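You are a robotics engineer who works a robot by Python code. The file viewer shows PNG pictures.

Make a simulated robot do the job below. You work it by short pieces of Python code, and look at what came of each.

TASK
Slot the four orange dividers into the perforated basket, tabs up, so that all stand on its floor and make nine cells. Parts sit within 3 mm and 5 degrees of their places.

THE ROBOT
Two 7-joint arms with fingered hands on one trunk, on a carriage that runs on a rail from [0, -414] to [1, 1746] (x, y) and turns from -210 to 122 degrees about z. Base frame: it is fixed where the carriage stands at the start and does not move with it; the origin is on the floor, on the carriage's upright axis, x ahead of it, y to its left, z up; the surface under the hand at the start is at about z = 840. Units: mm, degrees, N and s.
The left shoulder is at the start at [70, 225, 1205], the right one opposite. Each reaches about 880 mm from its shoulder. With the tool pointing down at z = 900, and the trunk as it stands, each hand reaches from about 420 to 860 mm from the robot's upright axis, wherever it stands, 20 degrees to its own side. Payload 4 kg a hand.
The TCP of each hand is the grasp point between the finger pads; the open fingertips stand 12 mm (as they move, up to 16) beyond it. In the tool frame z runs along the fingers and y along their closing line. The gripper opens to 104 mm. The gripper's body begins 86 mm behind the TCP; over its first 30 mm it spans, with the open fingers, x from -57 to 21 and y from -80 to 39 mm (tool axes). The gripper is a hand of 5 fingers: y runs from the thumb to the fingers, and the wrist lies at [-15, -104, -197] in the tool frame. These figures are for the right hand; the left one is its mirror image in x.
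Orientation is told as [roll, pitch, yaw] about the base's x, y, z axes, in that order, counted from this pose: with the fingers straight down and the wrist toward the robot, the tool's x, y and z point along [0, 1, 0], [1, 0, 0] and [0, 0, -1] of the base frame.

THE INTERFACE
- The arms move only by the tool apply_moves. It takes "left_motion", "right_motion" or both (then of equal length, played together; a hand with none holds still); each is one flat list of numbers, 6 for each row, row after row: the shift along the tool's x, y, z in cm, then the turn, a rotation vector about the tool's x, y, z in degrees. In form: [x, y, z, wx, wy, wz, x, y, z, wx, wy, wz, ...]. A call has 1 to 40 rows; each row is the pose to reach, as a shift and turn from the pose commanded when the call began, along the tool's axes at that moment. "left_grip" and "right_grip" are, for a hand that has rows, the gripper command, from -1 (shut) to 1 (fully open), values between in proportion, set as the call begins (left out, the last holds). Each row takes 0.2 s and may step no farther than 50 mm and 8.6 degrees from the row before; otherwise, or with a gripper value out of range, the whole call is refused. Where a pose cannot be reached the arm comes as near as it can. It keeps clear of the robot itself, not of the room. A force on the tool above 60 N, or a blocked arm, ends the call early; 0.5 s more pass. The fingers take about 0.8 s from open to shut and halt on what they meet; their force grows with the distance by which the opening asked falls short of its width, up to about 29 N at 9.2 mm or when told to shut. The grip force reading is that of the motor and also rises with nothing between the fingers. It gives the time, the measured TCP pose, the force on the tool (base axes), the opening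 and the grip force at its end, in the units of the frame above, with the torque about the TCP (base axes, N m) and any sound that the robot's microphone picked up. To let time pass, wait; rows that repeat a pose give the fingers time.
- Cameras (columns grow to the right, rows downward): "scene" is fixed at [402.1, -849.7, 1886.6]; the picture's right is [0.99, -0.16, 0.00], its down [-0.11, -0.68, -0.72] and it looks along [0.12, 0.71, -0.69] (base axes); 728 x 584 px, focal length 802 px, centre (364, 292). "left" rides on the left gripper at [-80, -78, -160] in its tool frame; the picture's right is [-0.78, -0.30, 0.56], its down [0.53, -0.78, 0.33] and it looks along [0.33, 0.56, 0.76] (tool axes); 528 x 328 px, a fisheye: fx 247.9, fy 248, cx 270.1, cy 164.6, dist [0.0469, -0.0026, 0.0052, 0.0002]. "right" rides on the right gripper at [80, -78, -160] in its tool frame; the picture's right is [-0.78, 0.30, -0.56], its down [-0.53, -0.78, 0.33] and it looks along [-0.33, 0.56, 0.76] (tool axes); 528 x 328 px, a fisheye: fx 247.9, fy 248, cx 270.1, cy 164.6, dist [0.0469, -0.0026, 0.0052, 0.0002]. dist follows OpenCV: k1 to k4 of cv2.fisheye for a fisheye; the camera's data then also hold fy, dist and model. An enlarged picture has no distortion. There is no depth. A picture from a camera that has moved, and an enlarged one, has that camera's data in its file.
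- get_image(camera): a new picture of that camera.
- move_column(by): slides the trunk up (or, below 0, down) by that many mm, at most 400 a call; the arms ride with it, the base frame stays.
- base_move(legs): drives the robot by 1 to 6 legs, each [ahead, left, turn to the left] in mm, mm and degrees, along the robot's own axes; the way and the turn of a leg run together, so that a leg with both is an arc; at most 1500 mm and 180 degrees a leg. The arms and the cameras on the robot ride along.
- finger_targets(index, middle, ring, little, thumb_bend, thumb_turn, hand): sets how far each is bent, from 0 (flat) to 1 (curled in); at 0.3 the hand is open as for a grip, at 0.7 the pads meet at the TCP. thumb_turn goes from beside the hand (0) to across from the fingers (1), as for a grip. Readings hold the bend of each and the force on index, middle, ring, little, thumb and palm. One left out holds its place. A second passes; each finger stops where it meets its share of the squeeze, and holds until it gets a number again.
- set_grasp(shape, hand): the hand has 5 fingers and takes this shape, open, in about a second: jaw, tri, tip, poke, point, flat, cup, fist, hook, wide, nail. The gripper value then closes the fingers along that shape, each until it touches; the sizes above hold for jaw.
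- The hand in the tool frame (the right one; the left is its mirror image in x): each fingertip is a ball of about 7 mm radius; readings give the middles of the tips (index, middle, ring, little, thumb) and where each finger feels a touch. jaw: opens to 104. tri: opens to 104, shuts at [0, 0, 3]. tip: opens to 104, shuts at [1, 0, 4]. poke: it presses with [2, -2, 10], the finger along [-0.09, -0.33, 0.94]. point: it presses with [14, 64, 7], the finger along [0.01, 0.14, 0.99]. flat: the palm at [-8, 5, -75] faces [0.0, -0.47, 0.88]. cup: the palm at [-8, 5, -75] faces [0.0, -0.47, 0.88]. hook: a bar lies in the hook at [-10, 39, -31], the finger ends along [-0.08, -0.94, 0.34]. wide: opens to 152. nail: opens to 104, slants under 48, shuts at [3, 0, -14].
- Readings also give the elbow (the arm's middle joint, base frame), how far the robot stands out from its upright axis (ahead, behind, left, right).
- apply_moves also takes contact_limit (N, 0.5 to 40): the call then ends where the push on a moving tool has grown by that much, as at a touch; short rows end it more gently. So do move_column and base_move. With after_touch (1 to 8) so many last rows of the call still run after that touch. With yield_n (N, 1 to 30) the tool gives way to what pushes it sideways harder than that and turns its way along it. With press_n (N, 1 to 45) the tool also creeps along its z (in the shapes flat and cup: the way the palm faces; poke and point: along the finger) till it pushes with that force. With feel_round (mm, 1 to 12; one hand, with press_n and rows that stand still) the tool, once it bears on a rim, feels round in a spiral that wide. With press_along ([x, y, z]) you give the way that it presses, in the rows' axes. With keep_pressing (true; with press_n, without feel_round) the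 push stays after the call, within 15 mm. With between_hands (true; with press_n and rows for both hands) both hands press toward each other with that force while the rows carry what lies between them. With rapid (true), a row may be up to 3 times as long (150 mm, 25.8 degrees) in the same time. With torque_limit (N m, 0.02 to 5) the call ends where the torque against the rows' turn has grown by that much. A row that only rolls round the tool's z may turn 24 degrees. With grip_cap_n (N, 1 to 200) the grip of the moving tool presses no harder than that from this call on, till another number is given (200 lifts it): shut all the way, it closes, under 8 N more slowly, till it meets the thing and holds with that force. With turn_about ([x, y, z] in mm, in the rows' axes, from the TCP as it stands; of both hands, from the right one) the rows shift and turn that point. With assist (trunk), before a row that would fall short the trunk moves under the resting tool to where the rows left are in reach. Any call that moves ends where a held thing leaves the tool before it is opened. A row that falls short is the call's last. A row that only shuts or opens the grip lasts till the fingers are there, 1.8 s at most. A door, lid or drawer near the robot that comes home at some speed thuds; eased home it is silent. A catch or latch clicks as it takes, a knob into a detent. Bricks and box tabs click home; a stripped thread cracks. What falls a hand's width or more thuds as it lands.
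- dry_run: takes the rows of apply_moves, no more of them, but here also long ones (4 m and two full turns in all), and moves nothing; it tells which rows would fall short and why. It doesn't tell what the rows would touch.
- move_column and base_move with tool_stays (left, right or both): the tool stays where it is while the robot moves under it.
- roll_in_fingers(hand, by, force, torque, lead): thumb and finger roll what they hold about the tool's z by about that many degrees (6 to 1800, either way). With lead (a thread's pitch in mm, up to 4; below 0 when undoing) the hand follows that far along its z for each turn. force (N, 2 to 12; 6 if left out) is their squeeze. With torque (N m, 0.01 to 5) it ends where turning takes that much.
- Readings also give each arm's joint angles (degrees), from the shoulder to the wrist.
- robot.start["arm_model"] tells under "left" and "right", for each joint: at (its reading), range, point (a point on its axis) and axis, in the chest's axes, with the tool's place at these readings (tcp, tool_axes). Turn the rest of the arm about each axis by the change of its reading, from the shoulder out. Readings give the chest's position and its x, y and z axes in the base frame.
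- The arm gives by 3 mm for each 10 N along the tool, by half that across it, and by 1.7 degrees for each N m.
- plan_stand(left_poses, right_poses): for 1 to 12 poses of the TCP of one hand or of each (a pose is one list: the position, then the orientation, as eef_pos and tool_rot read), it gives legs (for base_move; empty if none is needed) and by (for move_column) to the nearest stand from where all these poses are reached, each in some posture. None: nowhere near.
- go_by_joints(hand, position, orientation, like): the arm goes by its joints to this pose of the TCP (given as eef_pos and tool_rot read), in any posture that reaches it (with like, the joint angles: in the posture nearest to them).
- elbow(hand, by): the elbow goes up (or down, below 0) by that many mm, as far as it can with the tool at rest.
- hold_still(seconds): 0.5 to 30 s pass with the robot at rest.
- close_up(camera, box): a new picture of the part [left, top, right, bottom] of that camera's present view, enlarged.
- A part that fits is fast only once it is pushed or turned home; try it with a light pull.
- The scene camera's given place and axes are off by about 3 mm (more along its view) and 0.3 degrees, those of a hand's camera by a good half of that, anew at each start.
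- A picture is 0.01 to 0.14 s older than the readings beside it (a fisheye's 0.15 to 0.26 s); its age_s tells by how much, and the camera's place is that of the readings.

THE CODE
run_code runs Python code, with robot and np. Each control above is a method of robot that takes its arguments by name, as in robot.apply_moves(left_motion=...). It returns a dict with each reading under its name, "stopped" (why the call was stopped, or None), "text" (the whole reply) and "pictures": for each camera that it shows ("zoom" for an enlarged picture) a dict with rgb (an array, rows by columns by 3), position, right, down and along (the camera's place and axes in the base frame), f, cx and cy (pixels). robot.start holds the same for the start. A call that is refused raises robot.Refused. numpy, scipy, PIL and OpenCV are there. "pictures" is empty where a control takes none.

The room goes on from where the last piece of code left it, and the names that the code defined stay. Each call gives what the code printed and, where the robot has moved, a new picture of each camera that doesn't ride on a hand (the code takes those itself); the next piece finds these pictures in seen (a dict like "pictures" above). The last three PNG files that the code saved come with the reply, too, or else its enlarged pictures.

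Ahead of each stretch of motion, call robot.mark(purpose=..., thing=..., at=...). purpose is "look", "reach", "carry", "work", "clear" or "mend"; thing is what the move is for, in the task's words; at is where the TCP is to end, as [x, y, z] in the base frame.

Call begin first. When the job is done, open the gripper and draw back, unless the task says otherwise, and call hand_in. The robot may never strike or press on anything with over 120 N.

Request:
begin()

```text
The code runs in /workdir/runs/start0.
time_s: 0.0
left_eef_pos: [577.0, 303.6, 1075.8]
left_tool_rot: [0.0, 0.0, 0.0]
left_force: [-0.6, -0.2, -0.2]
left_moment: [-0.04, 0.01, 0.02]
left_grip_width: 103.6
left_grasp_force: 0.0
left_shape: jaw
left_bend: [0.3, 0.3, 0.3, 0.3, 0.3, 0.97]
left_finger forces: [0.0, 0.1, 0.1, 0.0, 0.0, 0.1]
left_fingertips: [[-5.9, 58.0, 3.1], [10.8, 58.9, 3.2], [27.1, 60.4, 0.2], [42.7, 57.3, -19.0], [-0.9, -59.5, 1.7]]
left_joint angles: [59.5, 54.5, -37.6, 108.7, 56.1, -91.4, 36.6]
left_elbow: [258.4, 497.1, 1113.2]
right_eef_pos: [474.8, -180.5, 1089.6]
right_tool_rot: [0.1, 0.0, 0.1]
right_force: [-0.2, -0.6, -0.1]
right_moment: [0.01, 0.0, -0.01]
right_grip_width: 103.8
right_grasp_force: 0.1
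right_shape: jaw
right_bend: [0.3, 0.3, 0.3, 0.3, 0.3, 0.97]
right_finger forces: [0.0, 0.0, 0.0, 0.0, 0.0, 0.0]
right_fingertips: [[6.2, 58.2, 2.3], [-10.5, 59.5, 4.4], [-28.1, 58.6, 0.1], [-43.5, 57.2, -18.7], [0.3, -57.8, 2.3]]
right_joint angles: [73.5, 50.4, -53.7, 130.7, -119.7, 102.9, -113.9]
right_elbow: [290.3, -475.7, 1151.5]
trunk travel left (down, up): [-700.0, 240.0]
robot x, y, heading: [0.1, -1.5, 0.0]
stands out: [652.0, 228.0, 1966.0, 634.0]
chest position: [-0.4, 0.4, 1203.8]
chest axes: [[1.0, 0.0, 0.0], [0.0, 1.0, 0.0], [0.0, 0.0, 1.0]]
at 0 s; pictures: scene
```

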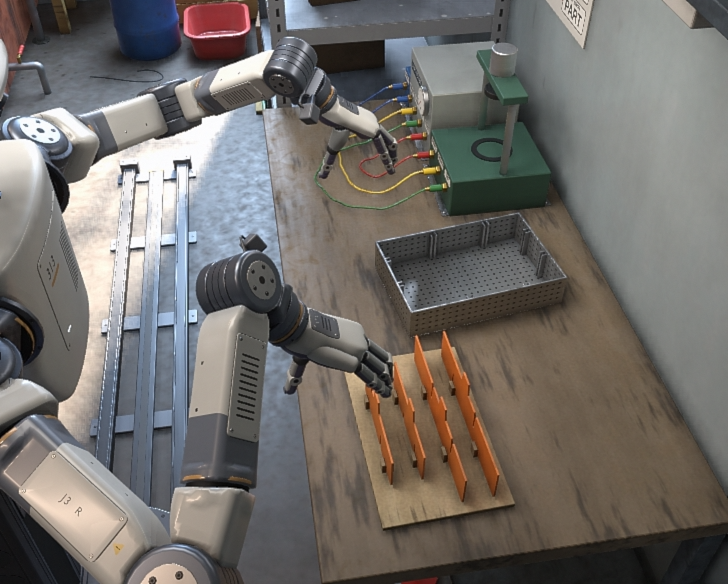

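```python
from PIL import Image
import cv2, json
print(robot.start.keys())
print(robot.start['arm_model'])
def save(p,name,s=1):
    im=Image.fromarray(np.asarray(p['rgb']).astype(np.uint8))
    if s!=1: im=im.resize((int(im.width*s),int(im.height*s)),Image.LANCZOS)
    im.save(name)
def info(p): return {k:v for k,v in p.items() if k!='rgb'}
z1=robot.close_up(camera='scene',box=[365,195,580,350])['pictures']['zoom']
z2=robot.close_up(camera='scene',box=[335,320,530,540])['pictures']['zoom']
print(info(z1),z1['rgb'].shape);print(info(z2),z2['rgb'].shape)
r=robot.get_image(camera='right')['pictures']['right']
l=robot.get_image(camera='left')['pictures']['left']
print(info(r));print(info(l))
save(z1,'z1.png');save(z2,'z2.png')
save({'rgb':np.vstack([l['rgb'],r['rgb']])},'lr.png',2)
```

```text
dict_keys(['stopped', 'text', 'time_s', 'left_eef_pos', 'left_tool_rot', 'left_force', 'left_moment', 'left_grip_width', 'left_grasp_force', 'left_shape', 'left_bend', 'left_finger forces', 'left_fingertips', 'left_joint angles', 'left_elbow', 'right_eef_pos', 'right_tool_rot', 'right_force', 'right_moment', 'right_grip_width', 'right_grasp_force', 'right_shape', 'right_bend', 'right_finger forces', 'right_fingertips', 'right_joint angles', 'right_elbow', 'trunk travel left (down, up)', 'robot x, y, heading', 'stands out', 'chest position', 'chest axes', 'pictures', 'arm_model'])
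{'left': {'at': [59.53, 54.54, -37.62, 108.66, 56.1, -91.36, 36.61], 'range': [[-66.0, 170.0], [-23.0, 147.0], [-147.0, 147.0], [2.0, 144.0], [-164.0, 164.0], [-115.0, 115.0], [-172.0, 172.0]], 'point': [[70.0, 155.0, 0.0], [70.0, 225.0, 0.0], [121.0, 308.1, -30.0], [256.6, 494.9, -91.4], [335.5, 447.0, -42.8], [471.9, 317.3, 66.5], [505.0, 317.3, 22.5]], 'axis': [[0.0, -1.0, 0.0], [0.5071, 0.0, 0.8619], [-0.5, -0.8146, 0.2941], [0.2466, -0.4595, -0.8533], [-0.6266, 0.5961, -0.5021], [-0.4761, -0.8028, -0.359], [-0.602, -0.0001, 0.7985]], 'slides': [False, False, False, False, False, False, False], 'tcp': [576.3, 302.3, -130.8], 'tool_axes': [[-0.0002, 1.0, 0.0], [1.0, 0.0002, 0.0002], [0.0002, 0.0, -1.0]]}, 'right': {'at': [73.54, 50.44, -53.66, 130.65, -119.72, 102.86, -113.87], 'range': [[-66.0, 170.0], [-23.0, 147.0], [-147.0, 147.0], [2.0, 144.0], [-164.0, 164.0], [-115.0, 115.0], [-172.0, 172.0]], 'point': [[70.0, -155.0, 0.0], [70.0, -225.0, 0.0], [132.3, -303.6, -18.4], [292.9, -476.9, -53.5], [330.7, -390.6, -8.6], [370.1, -196.6, 81.7], [403.2, -196.6, 37.8]], 'axis': [[0.0, -1.0, 0.0], [-0.2834, 0.0, -0.959], [0.6108, -0.7709, -0.1805], [-0.2099, -0.3775, 0.9019], [0.1812, 0.8915, 0.4153], [-0.7304, 0.4048, -0.5502], [0.6017, 0.0, -0.7987]], 'slides': [False, False, False, False, False, False, False], 'tcp': [474.5, -181.6, -115.5], 'tool_axes': [[0.0001, 1.0, 0.0], [1.0, -0.0001, -0.0001], [-0.0001, 0.0, -1.0]]}}
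{'position': array([ 402.1, -849.7, 1886.6]), 'right': array([ 0.9872, -0.1593,  0.    ]), 'down': array([-0.1098, -0.6808, -0.7242]), 'along': array([ 0.1153,  0.715 , -0.6896]), 'f': 2716.5, 'cx': -3.4, 'cy': 358.0, 'age_s': 0.099} (584, 728, 3)
{'position': array([ 402.1, -849.7, 1886.6]), 'right': array([ 0.9872, -0.1593,  0.    ]), 'down': array([-0.1098, -0.6808, -0.7242]), 'along': array([ 0.1153,  0.715 , -0.6896]), 'f': 2129.6, 'cx': 182.2, 'cy': -74.3, 'age_s': 0.099} (584, 728, 3)
{'position': array([ 397. , -101.4, 1250. ]), 'right': array([ 0.296 , -0.7752,  0.558 ]), 'down': array([-0.7763, -0.5357, -0.3324]), 'along': array([ 0.5566, -0.3347, -0.7603]), 'f': 247.9, 'cx': 270.1, 'cy': 164.6, 'fy': 248.0, 'dist': array([ 0.0469, -0.0026,  0.0052,  0.0002]), 'model': 'fisheye', 'age_s': 0.242}
{'position': array([ 498.8,  222.1, 1234.5]), 'right': array([-0.2934, -0.7778, -0.5558]), 'down': array([-0.7782,  0.532 , -0.3338]), 'along': array([ 0.5553,  0.3346, -0.7614]), 'f': 247.9, 'cx': 270.1, 'cy': 164.6, 'fy': 248.0, 'dist': array([ 0.0469, -0.0026,  0.0052,  0.0002]), 'model': 'fisheye', 'age_s': 0.201}
at 0 s; pictures: z1.png, z2.png, lr.png
```

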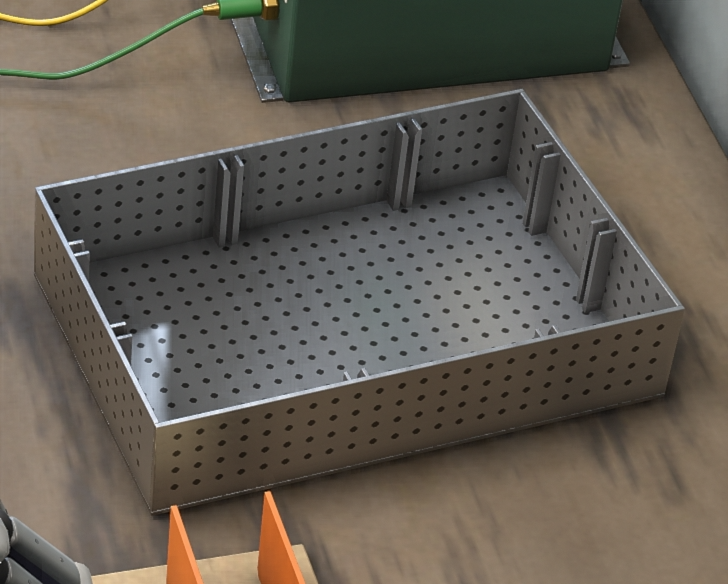

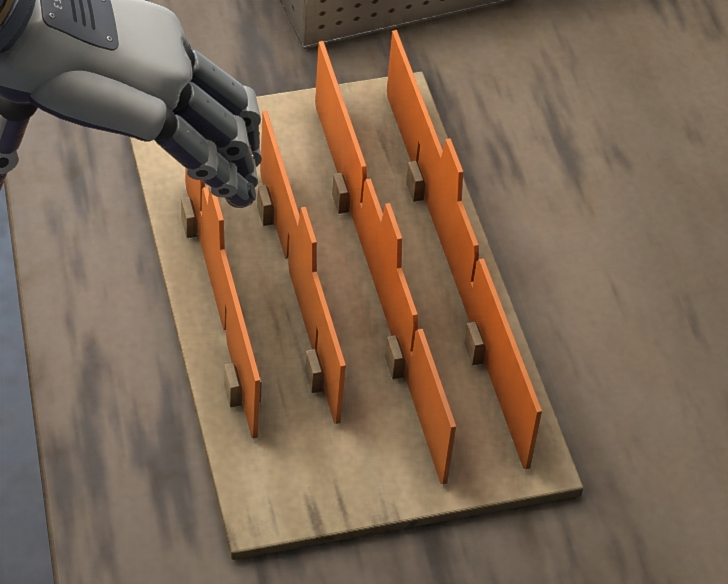

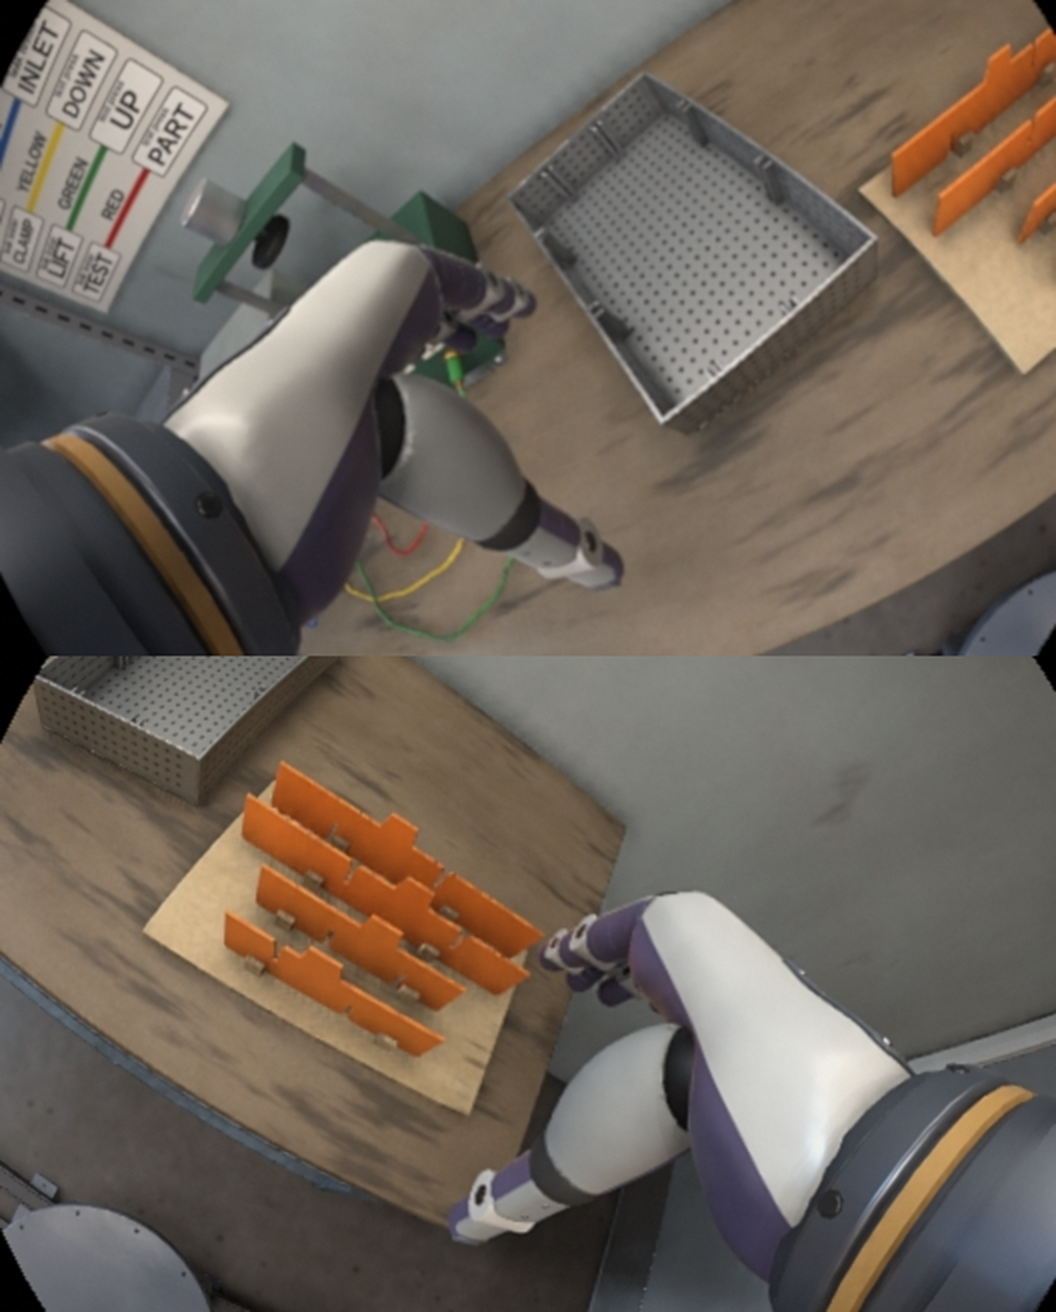

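```python
zr=robot.close_up(camera='right',box=[100,40,290,210])['pictures']['zoom']
zl=robot.close_up(camera='left',box=[245,25,450,225])['pictures']['zoom']
print(info(zr),zr['rgb'].shape);print(info(zl),zl['rgb'].shape)
save(zr,'zr.png',2);save(zl,'zl.png',2)
```

```text
{'position': array([ 397. , -101.4, 1250. ]), 'right': array([ 0.296 , -0.7752,  0.558 ]), 'down': array([-0.7763, -0.5357, -0.3324]), 'along': array([ 0.5566, -0.3347, -0.7603]), 'f': 551.1, 'cx': 480.0, 'cy': 380.5, 'age_s': 0.242} (528, 528, 3)
{'position': array([ 498.8,  222.1, 1234.5]), 'right': array([-0.2934, -0.7778, -0.5558]), 'down': array([-0.7782,  0.532 , -0.3338]), 'along': array([ 0.5553,  0.3346, -0.7614]), 'f': 490.2, 'cx': 54.6, 'cy': 375.4, 'age_s': 0.201} (528, 528, 3)
at 0 s; pictures: zr.png, zl.png
```

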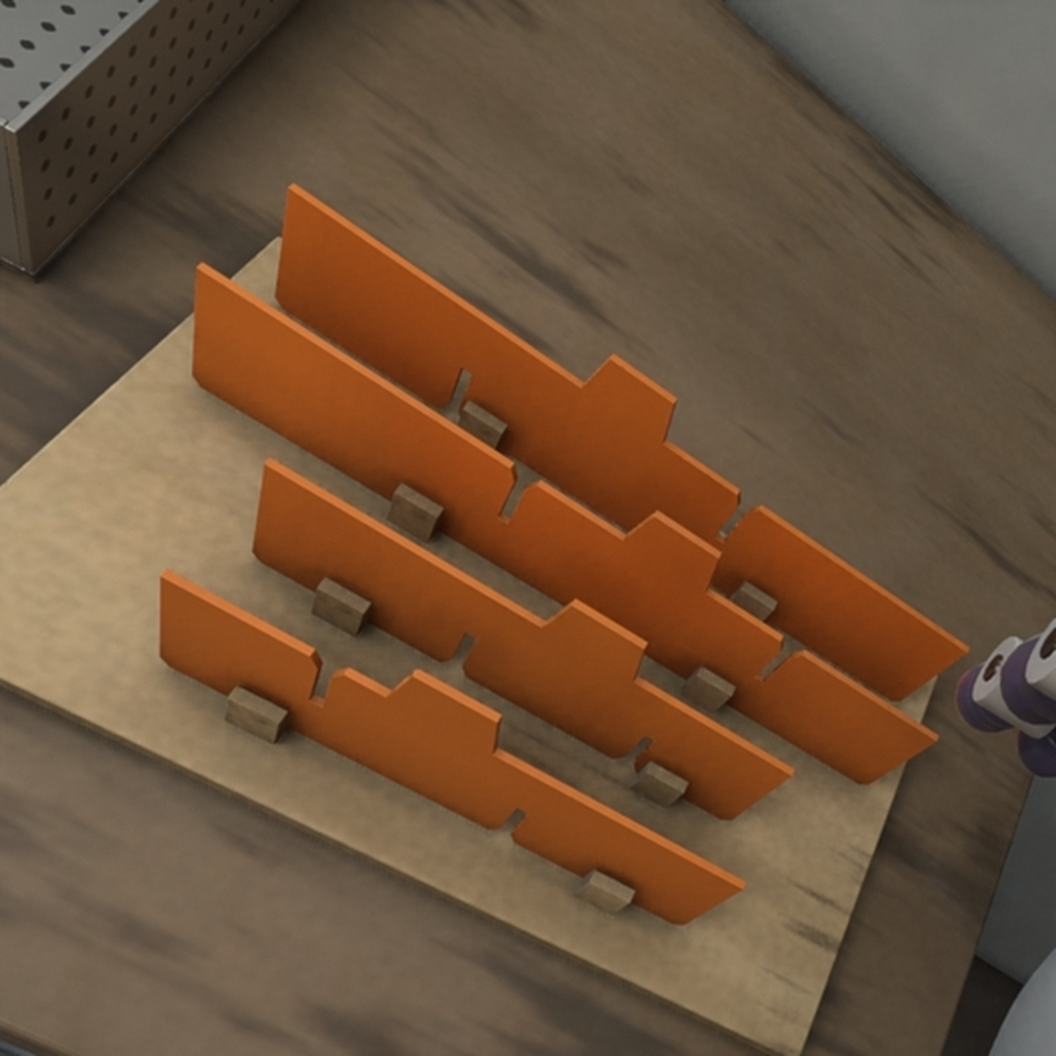

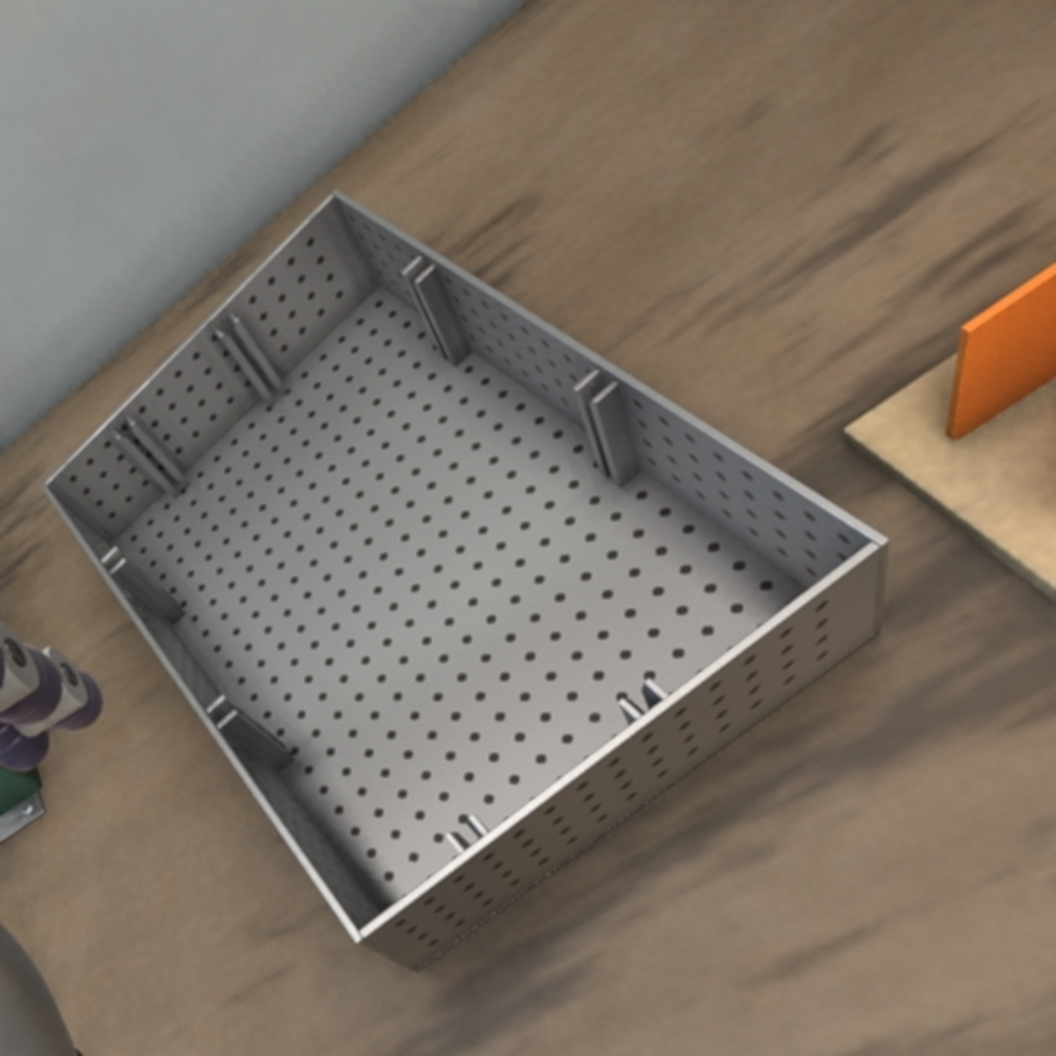

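```python
def ray(p,u,v):
    d=p['along']+p['right']*(u-p['cx'])/p['f']+p['down']*(v-p['cy'])/p['f']
    return np.array(p['position'],float),d/np.linalg.norm(d)
def onz(p,u,v,z):
    o,d=ray(p,u,v); return o+d*(z-o[2])/d[2]
def tri(*obs):
    A=np.zeros((3,3));b=np.zeros(3);rs=[]
    for p,u,v in obs:
        o,d=ray(p,u,v);M=np.eye(3)-np.outer(d,d);A+=M;b+=M@o;rs.append((o,M))
    X=np.linalg.solve(A,b)
    return X,[float(np.linalg.norm(M@(X-o))) for o,M in rs]
def proj(p,X):
    X=np.asarray(X,float)-p['position']
    z=X@p['along']
    return np.stack([p['cx']+p['f']*(X@p['right'])/z,p['cy']+p['f']*(X@p['down'])/z],-1)
def zoom(cam,box): return robot.close_up(camera=cam,box=list(box))['pictures']['zoom']
np.set_printoptions(precision=2,suppress=True,linewidth=160)
for n,(a,b) in dict(D4a=((395,32),(291,185)),D4b=((541,411),(967,650)),D3a=((322,42),(201,264)),D3b=((453,427),(937,738)),D2b=((344,364),(793,771)),D1b=((258,379),(744,884)),D2a=((265,112),(268,460))).items():
    print(n,tri((z2,*a),(zr,b[0]/2,b[1]/2)))
for n,(a,b) in dict(nearL=((37,188),(358,940)),farL=((522,90),(45,485)),farR=((683,308),(335,190)),nearR=((156,426),(888,541)),nearRb=((153,513),(878,637))).items():
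    print(n,tri((z1,*a),(zl,b[0]/2,b[1]/2)))
s1=zoom('scene',[370,205,491,302]);s2=zoom('scene',[460,205,581,302]);s3=zoom('scene',[390,260,511,357])
save(s1,'s1.png',2);save(s2,'s2.png',2);save(s3,'s3.png',2)
```

```text
D4a (array([685.05,  50.92, 906.71]), [2.2181014877102654, 2.218101487710422])
D4b (array([ 697.65, -237.4 ,  906.52]), [1.419470055736329, 1.4194700557360966])
D3a (array([637.32,  48.9 , 907.16]), [1.9234001735173434, 1.9234001735173238])
D3b (array([ 648.79, -239.62,  907.  ]), [1.9888793305209365, 1.9888793305208117])
D2b (array([ 599.35, -191.56,  907.28]), [1.5328780724798443, 1.5328780724798359])
D1b (array([ 551.18, -193.51,  906.9 ]), [1.6235857706843382, 1.623585770684422])
D2a (array([591.47,  -2.09, 905.9 ]), [2.1320580315873325, 2.1320580315870803])
nearL (array([611.77, 304.38, 902.35]), [0.5984636788533586, 0.5984636788535154])
farL (array([907.6 , 347.38, 902.98]), [1.1160776517907183, 1.1160776517910331])
farR (array([937.03, 151.19, 903.99]), [2.0728601000086284, 2.0728601000088323])
nearR (array([639.91, 106.32, 904.66]), [1.2680485195279614, 1.2680485195282027])
nearRb (array([640.39, 106.87, 838.51]), [0.43144045660940405, 0.431440456609283])
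at 0 s; pictures: s1.png, s2.png, s3.png
```

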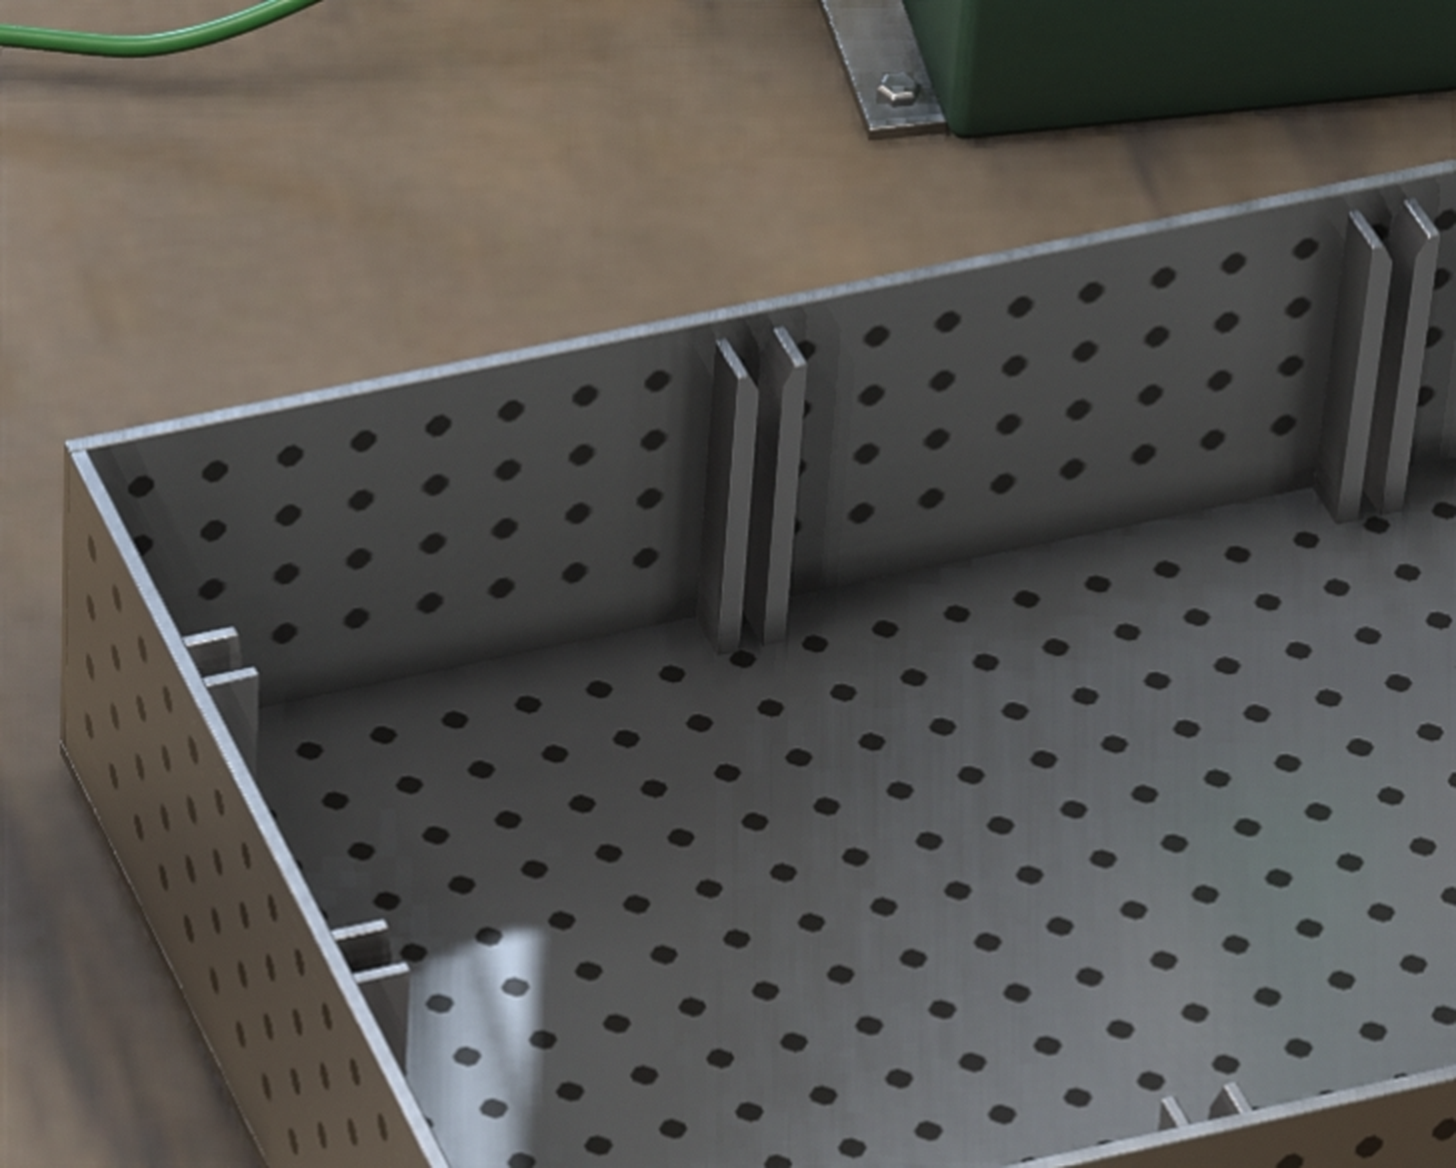

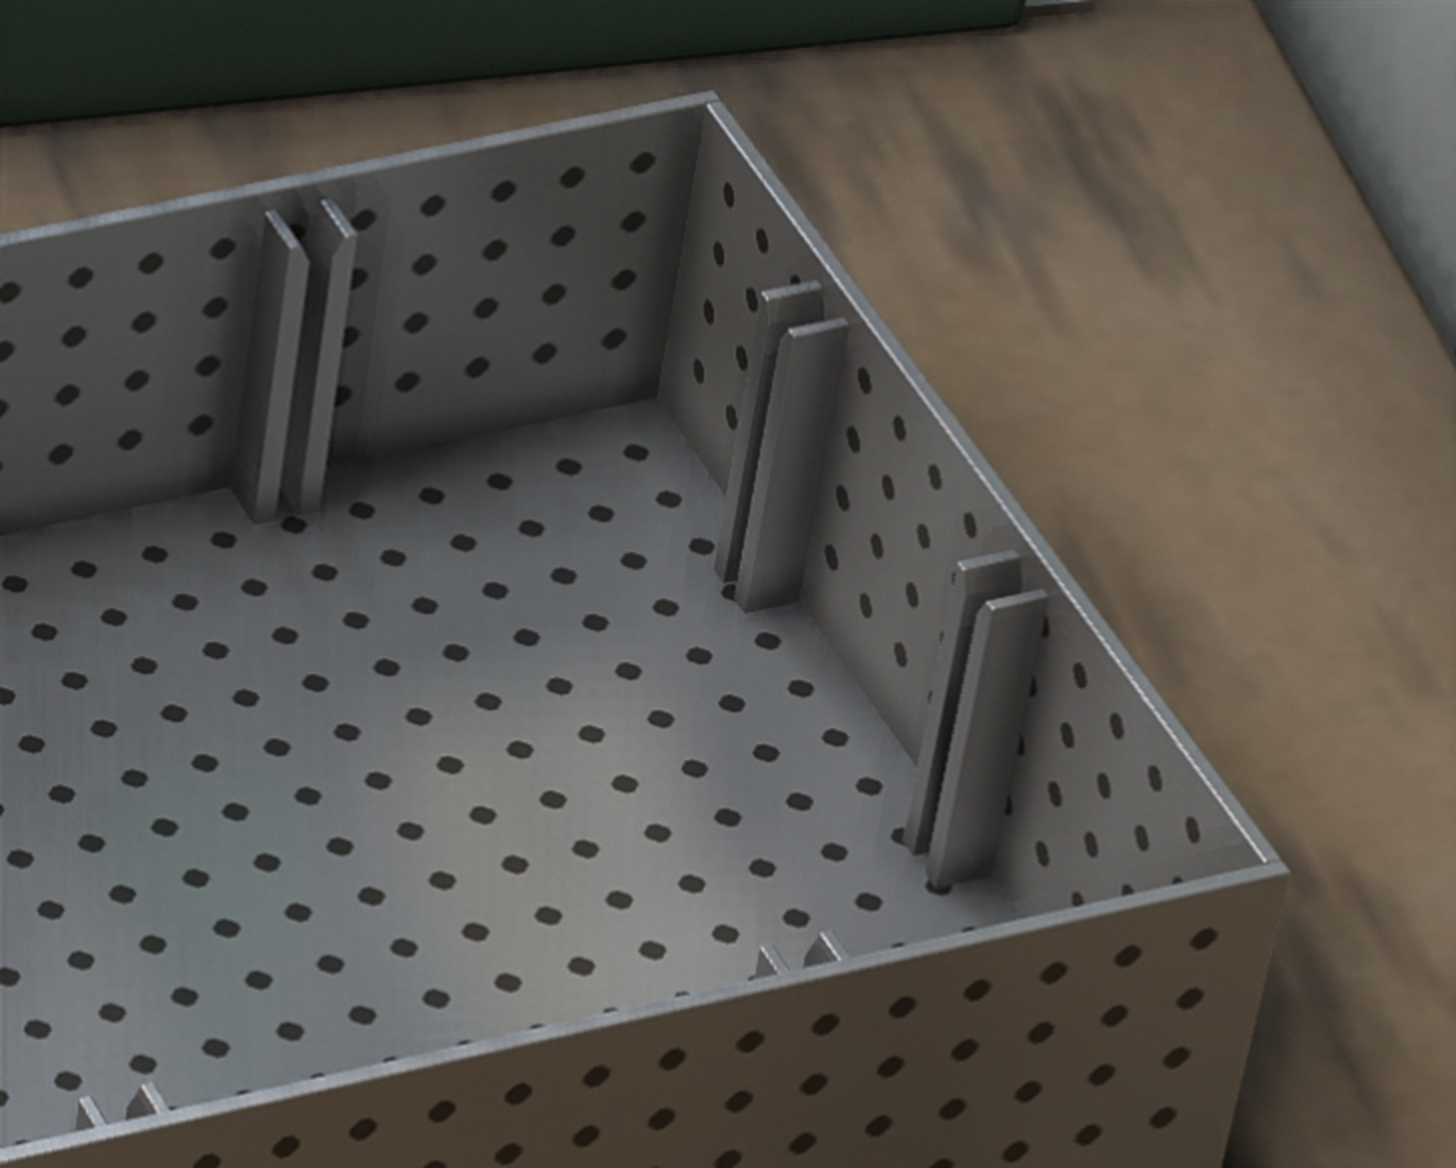

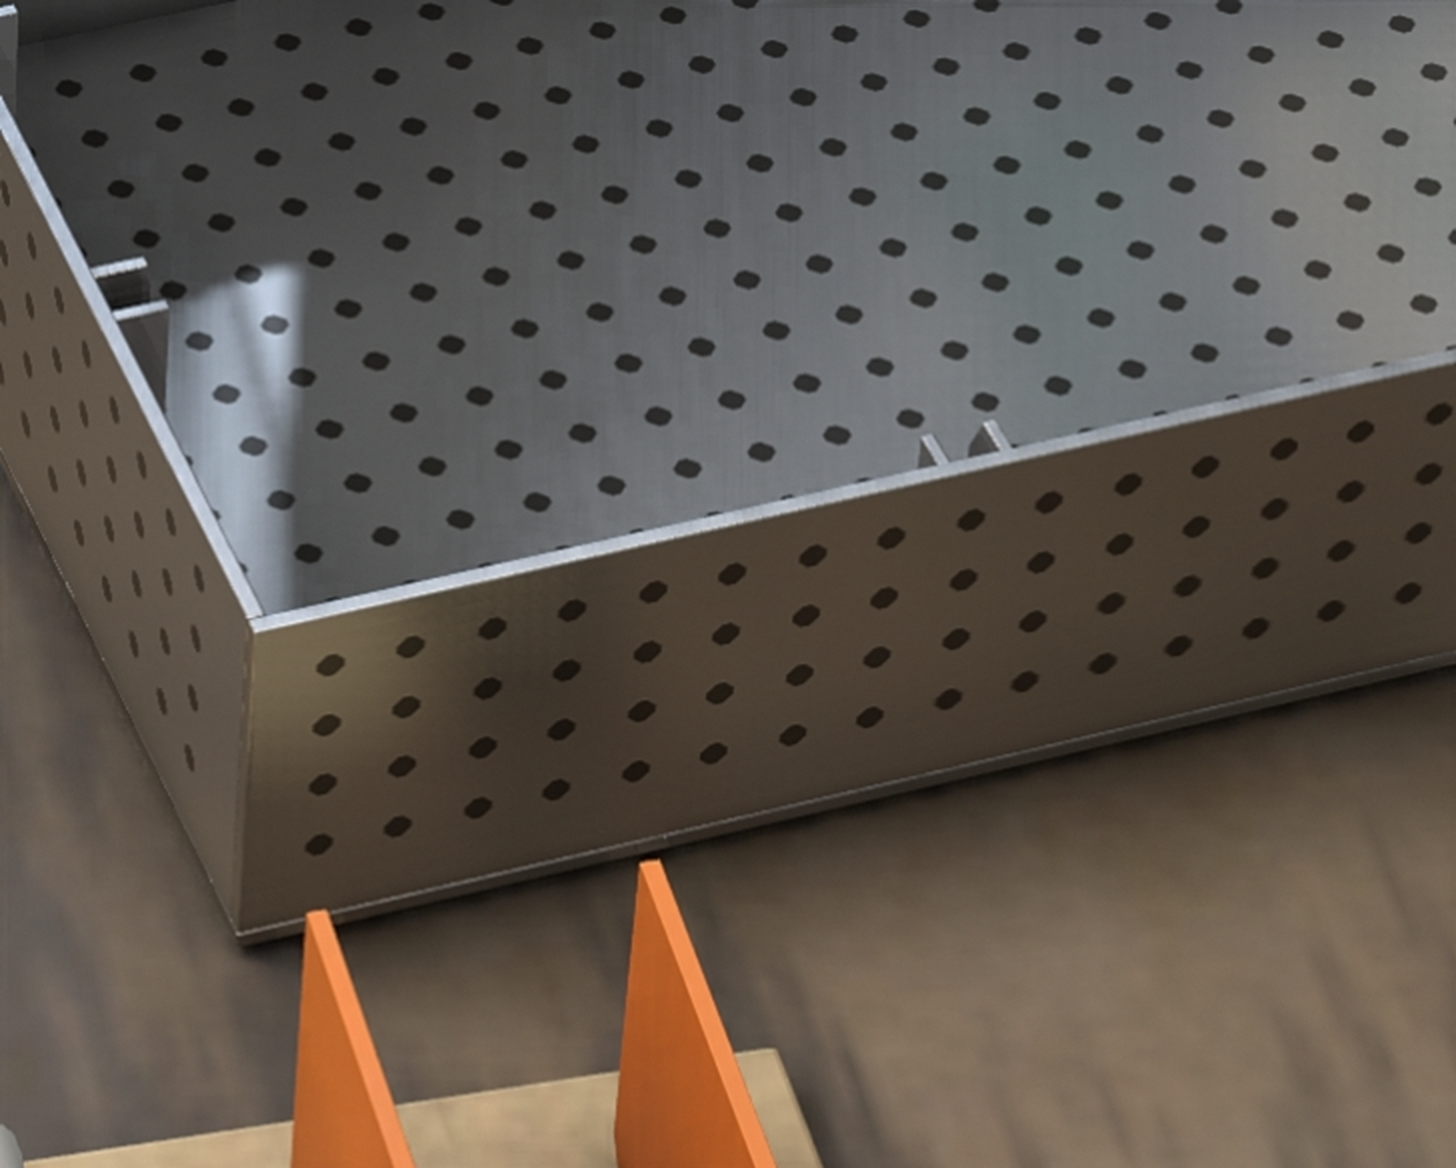

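```python
zt=903.5
C={'nL':onz(s1,66/2,441/2,zt),'fL':onz(s2,714/2,91/2,zt),'fR':onz(s2,1289/2,870/2,zt),'nR':onz(s3,252/2,632/2,zt)}
print(C)
for a,b in [('nL','fL'),('nR','fR'),('nR','nL'),('fR','fL')]:
    d=C[b]-C[a];print(a,b,np.linalg.norm(d),np.degrees(np.arctan2(d[1],d[0])))
cB=np.mean(list(C.values()),0);d=C['fL']-C['nL']+C['fR']-C['nR'];aB=np.arctan2(d[1],d[0])
RB=np.array([[np.cos(aB),-np.sin(aB),0],[np.sin(aB),np.cos(aB),0],[0,0,1]])
print(cB,np.degrees(aB))
zg=zt-4
for n,(p,u,v) in dict(L1a=(s1,743,378),L1b=(s1,801,365),L2a=(s1,1379,249),L2b=(s1,1434,237),N1a=(s1,235,632),N1b=(s1,256,673),N2a=(s1,386,925),N2b=(s1,408,967),F1a=(s2,763,294),F1b=(s2,789,332),F2a=(s2,959,565),F2b=(s2,988,605),R1a=(s3,926,437),R1b=(s3,990,423),R2a=(s2,765,948),R2b=(s2,827,934)).items():
    print(n,(onz(p,u/2,v/2,zg)-cB)@RB)
t1=zoom('scene',[400,325,521,422]);t2=zoom('scene',[400,410,521,507]);t3=zoom('scene',[345,385,466,492])
save(t1,'t1.png',2);save(t2,'t2.png',2);save(t3,'t3.png',2)
```

```text
{'nL': array([610.17, 303.34, 903.5 ]), 'fL': array([907.  , 346.17, 903.5 ]), 'fR': array([935.97, 149.18, 903.5 ]), 'nR': array([638.47, 105.9 , 903.5 ])}
nL fL 299.90303471599486 8.209394734947185
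nR fR 300.6273347852458 8.27855213470906
nR nL 199.46653472260923 98.15708170940512
fR fL 199.1043247728278 98.36535383625198
[772.9  226.15 903.5 ] 8.244015140225605
L1a [-40.33  86.74  -4.  ]
L1b [-30.31  87.01  -4.  ]
L2a [69.91 86.5  -4.  ]
L2b [79.7  86.68 -4.  ]
N1a [-137.66   52.6    -4.  ]
N1b [-137.65   42.51   -4.  ]
N2a [-137.48  -17.54   -4.  ]
N2b [-137.41  -27.24   -4.  ]
F1a [137.23  53.29  -4.  ]
F1b [137.01  43.25  -4.  ]
F2a [137.26 -16.92  -4.  ]
F2b [137.28 -26.92  -4.  ]
R1a [-40.16 -87.53  -4.  ]
R1b [-29.99 -87.59  -4.  ]
R2a [ 69.94 -87.89  -4.  ]
R2b [ 80.16 -87.87  -4.  ]
at 0 s; pictures: t1.png, t2.png, t3.png
```

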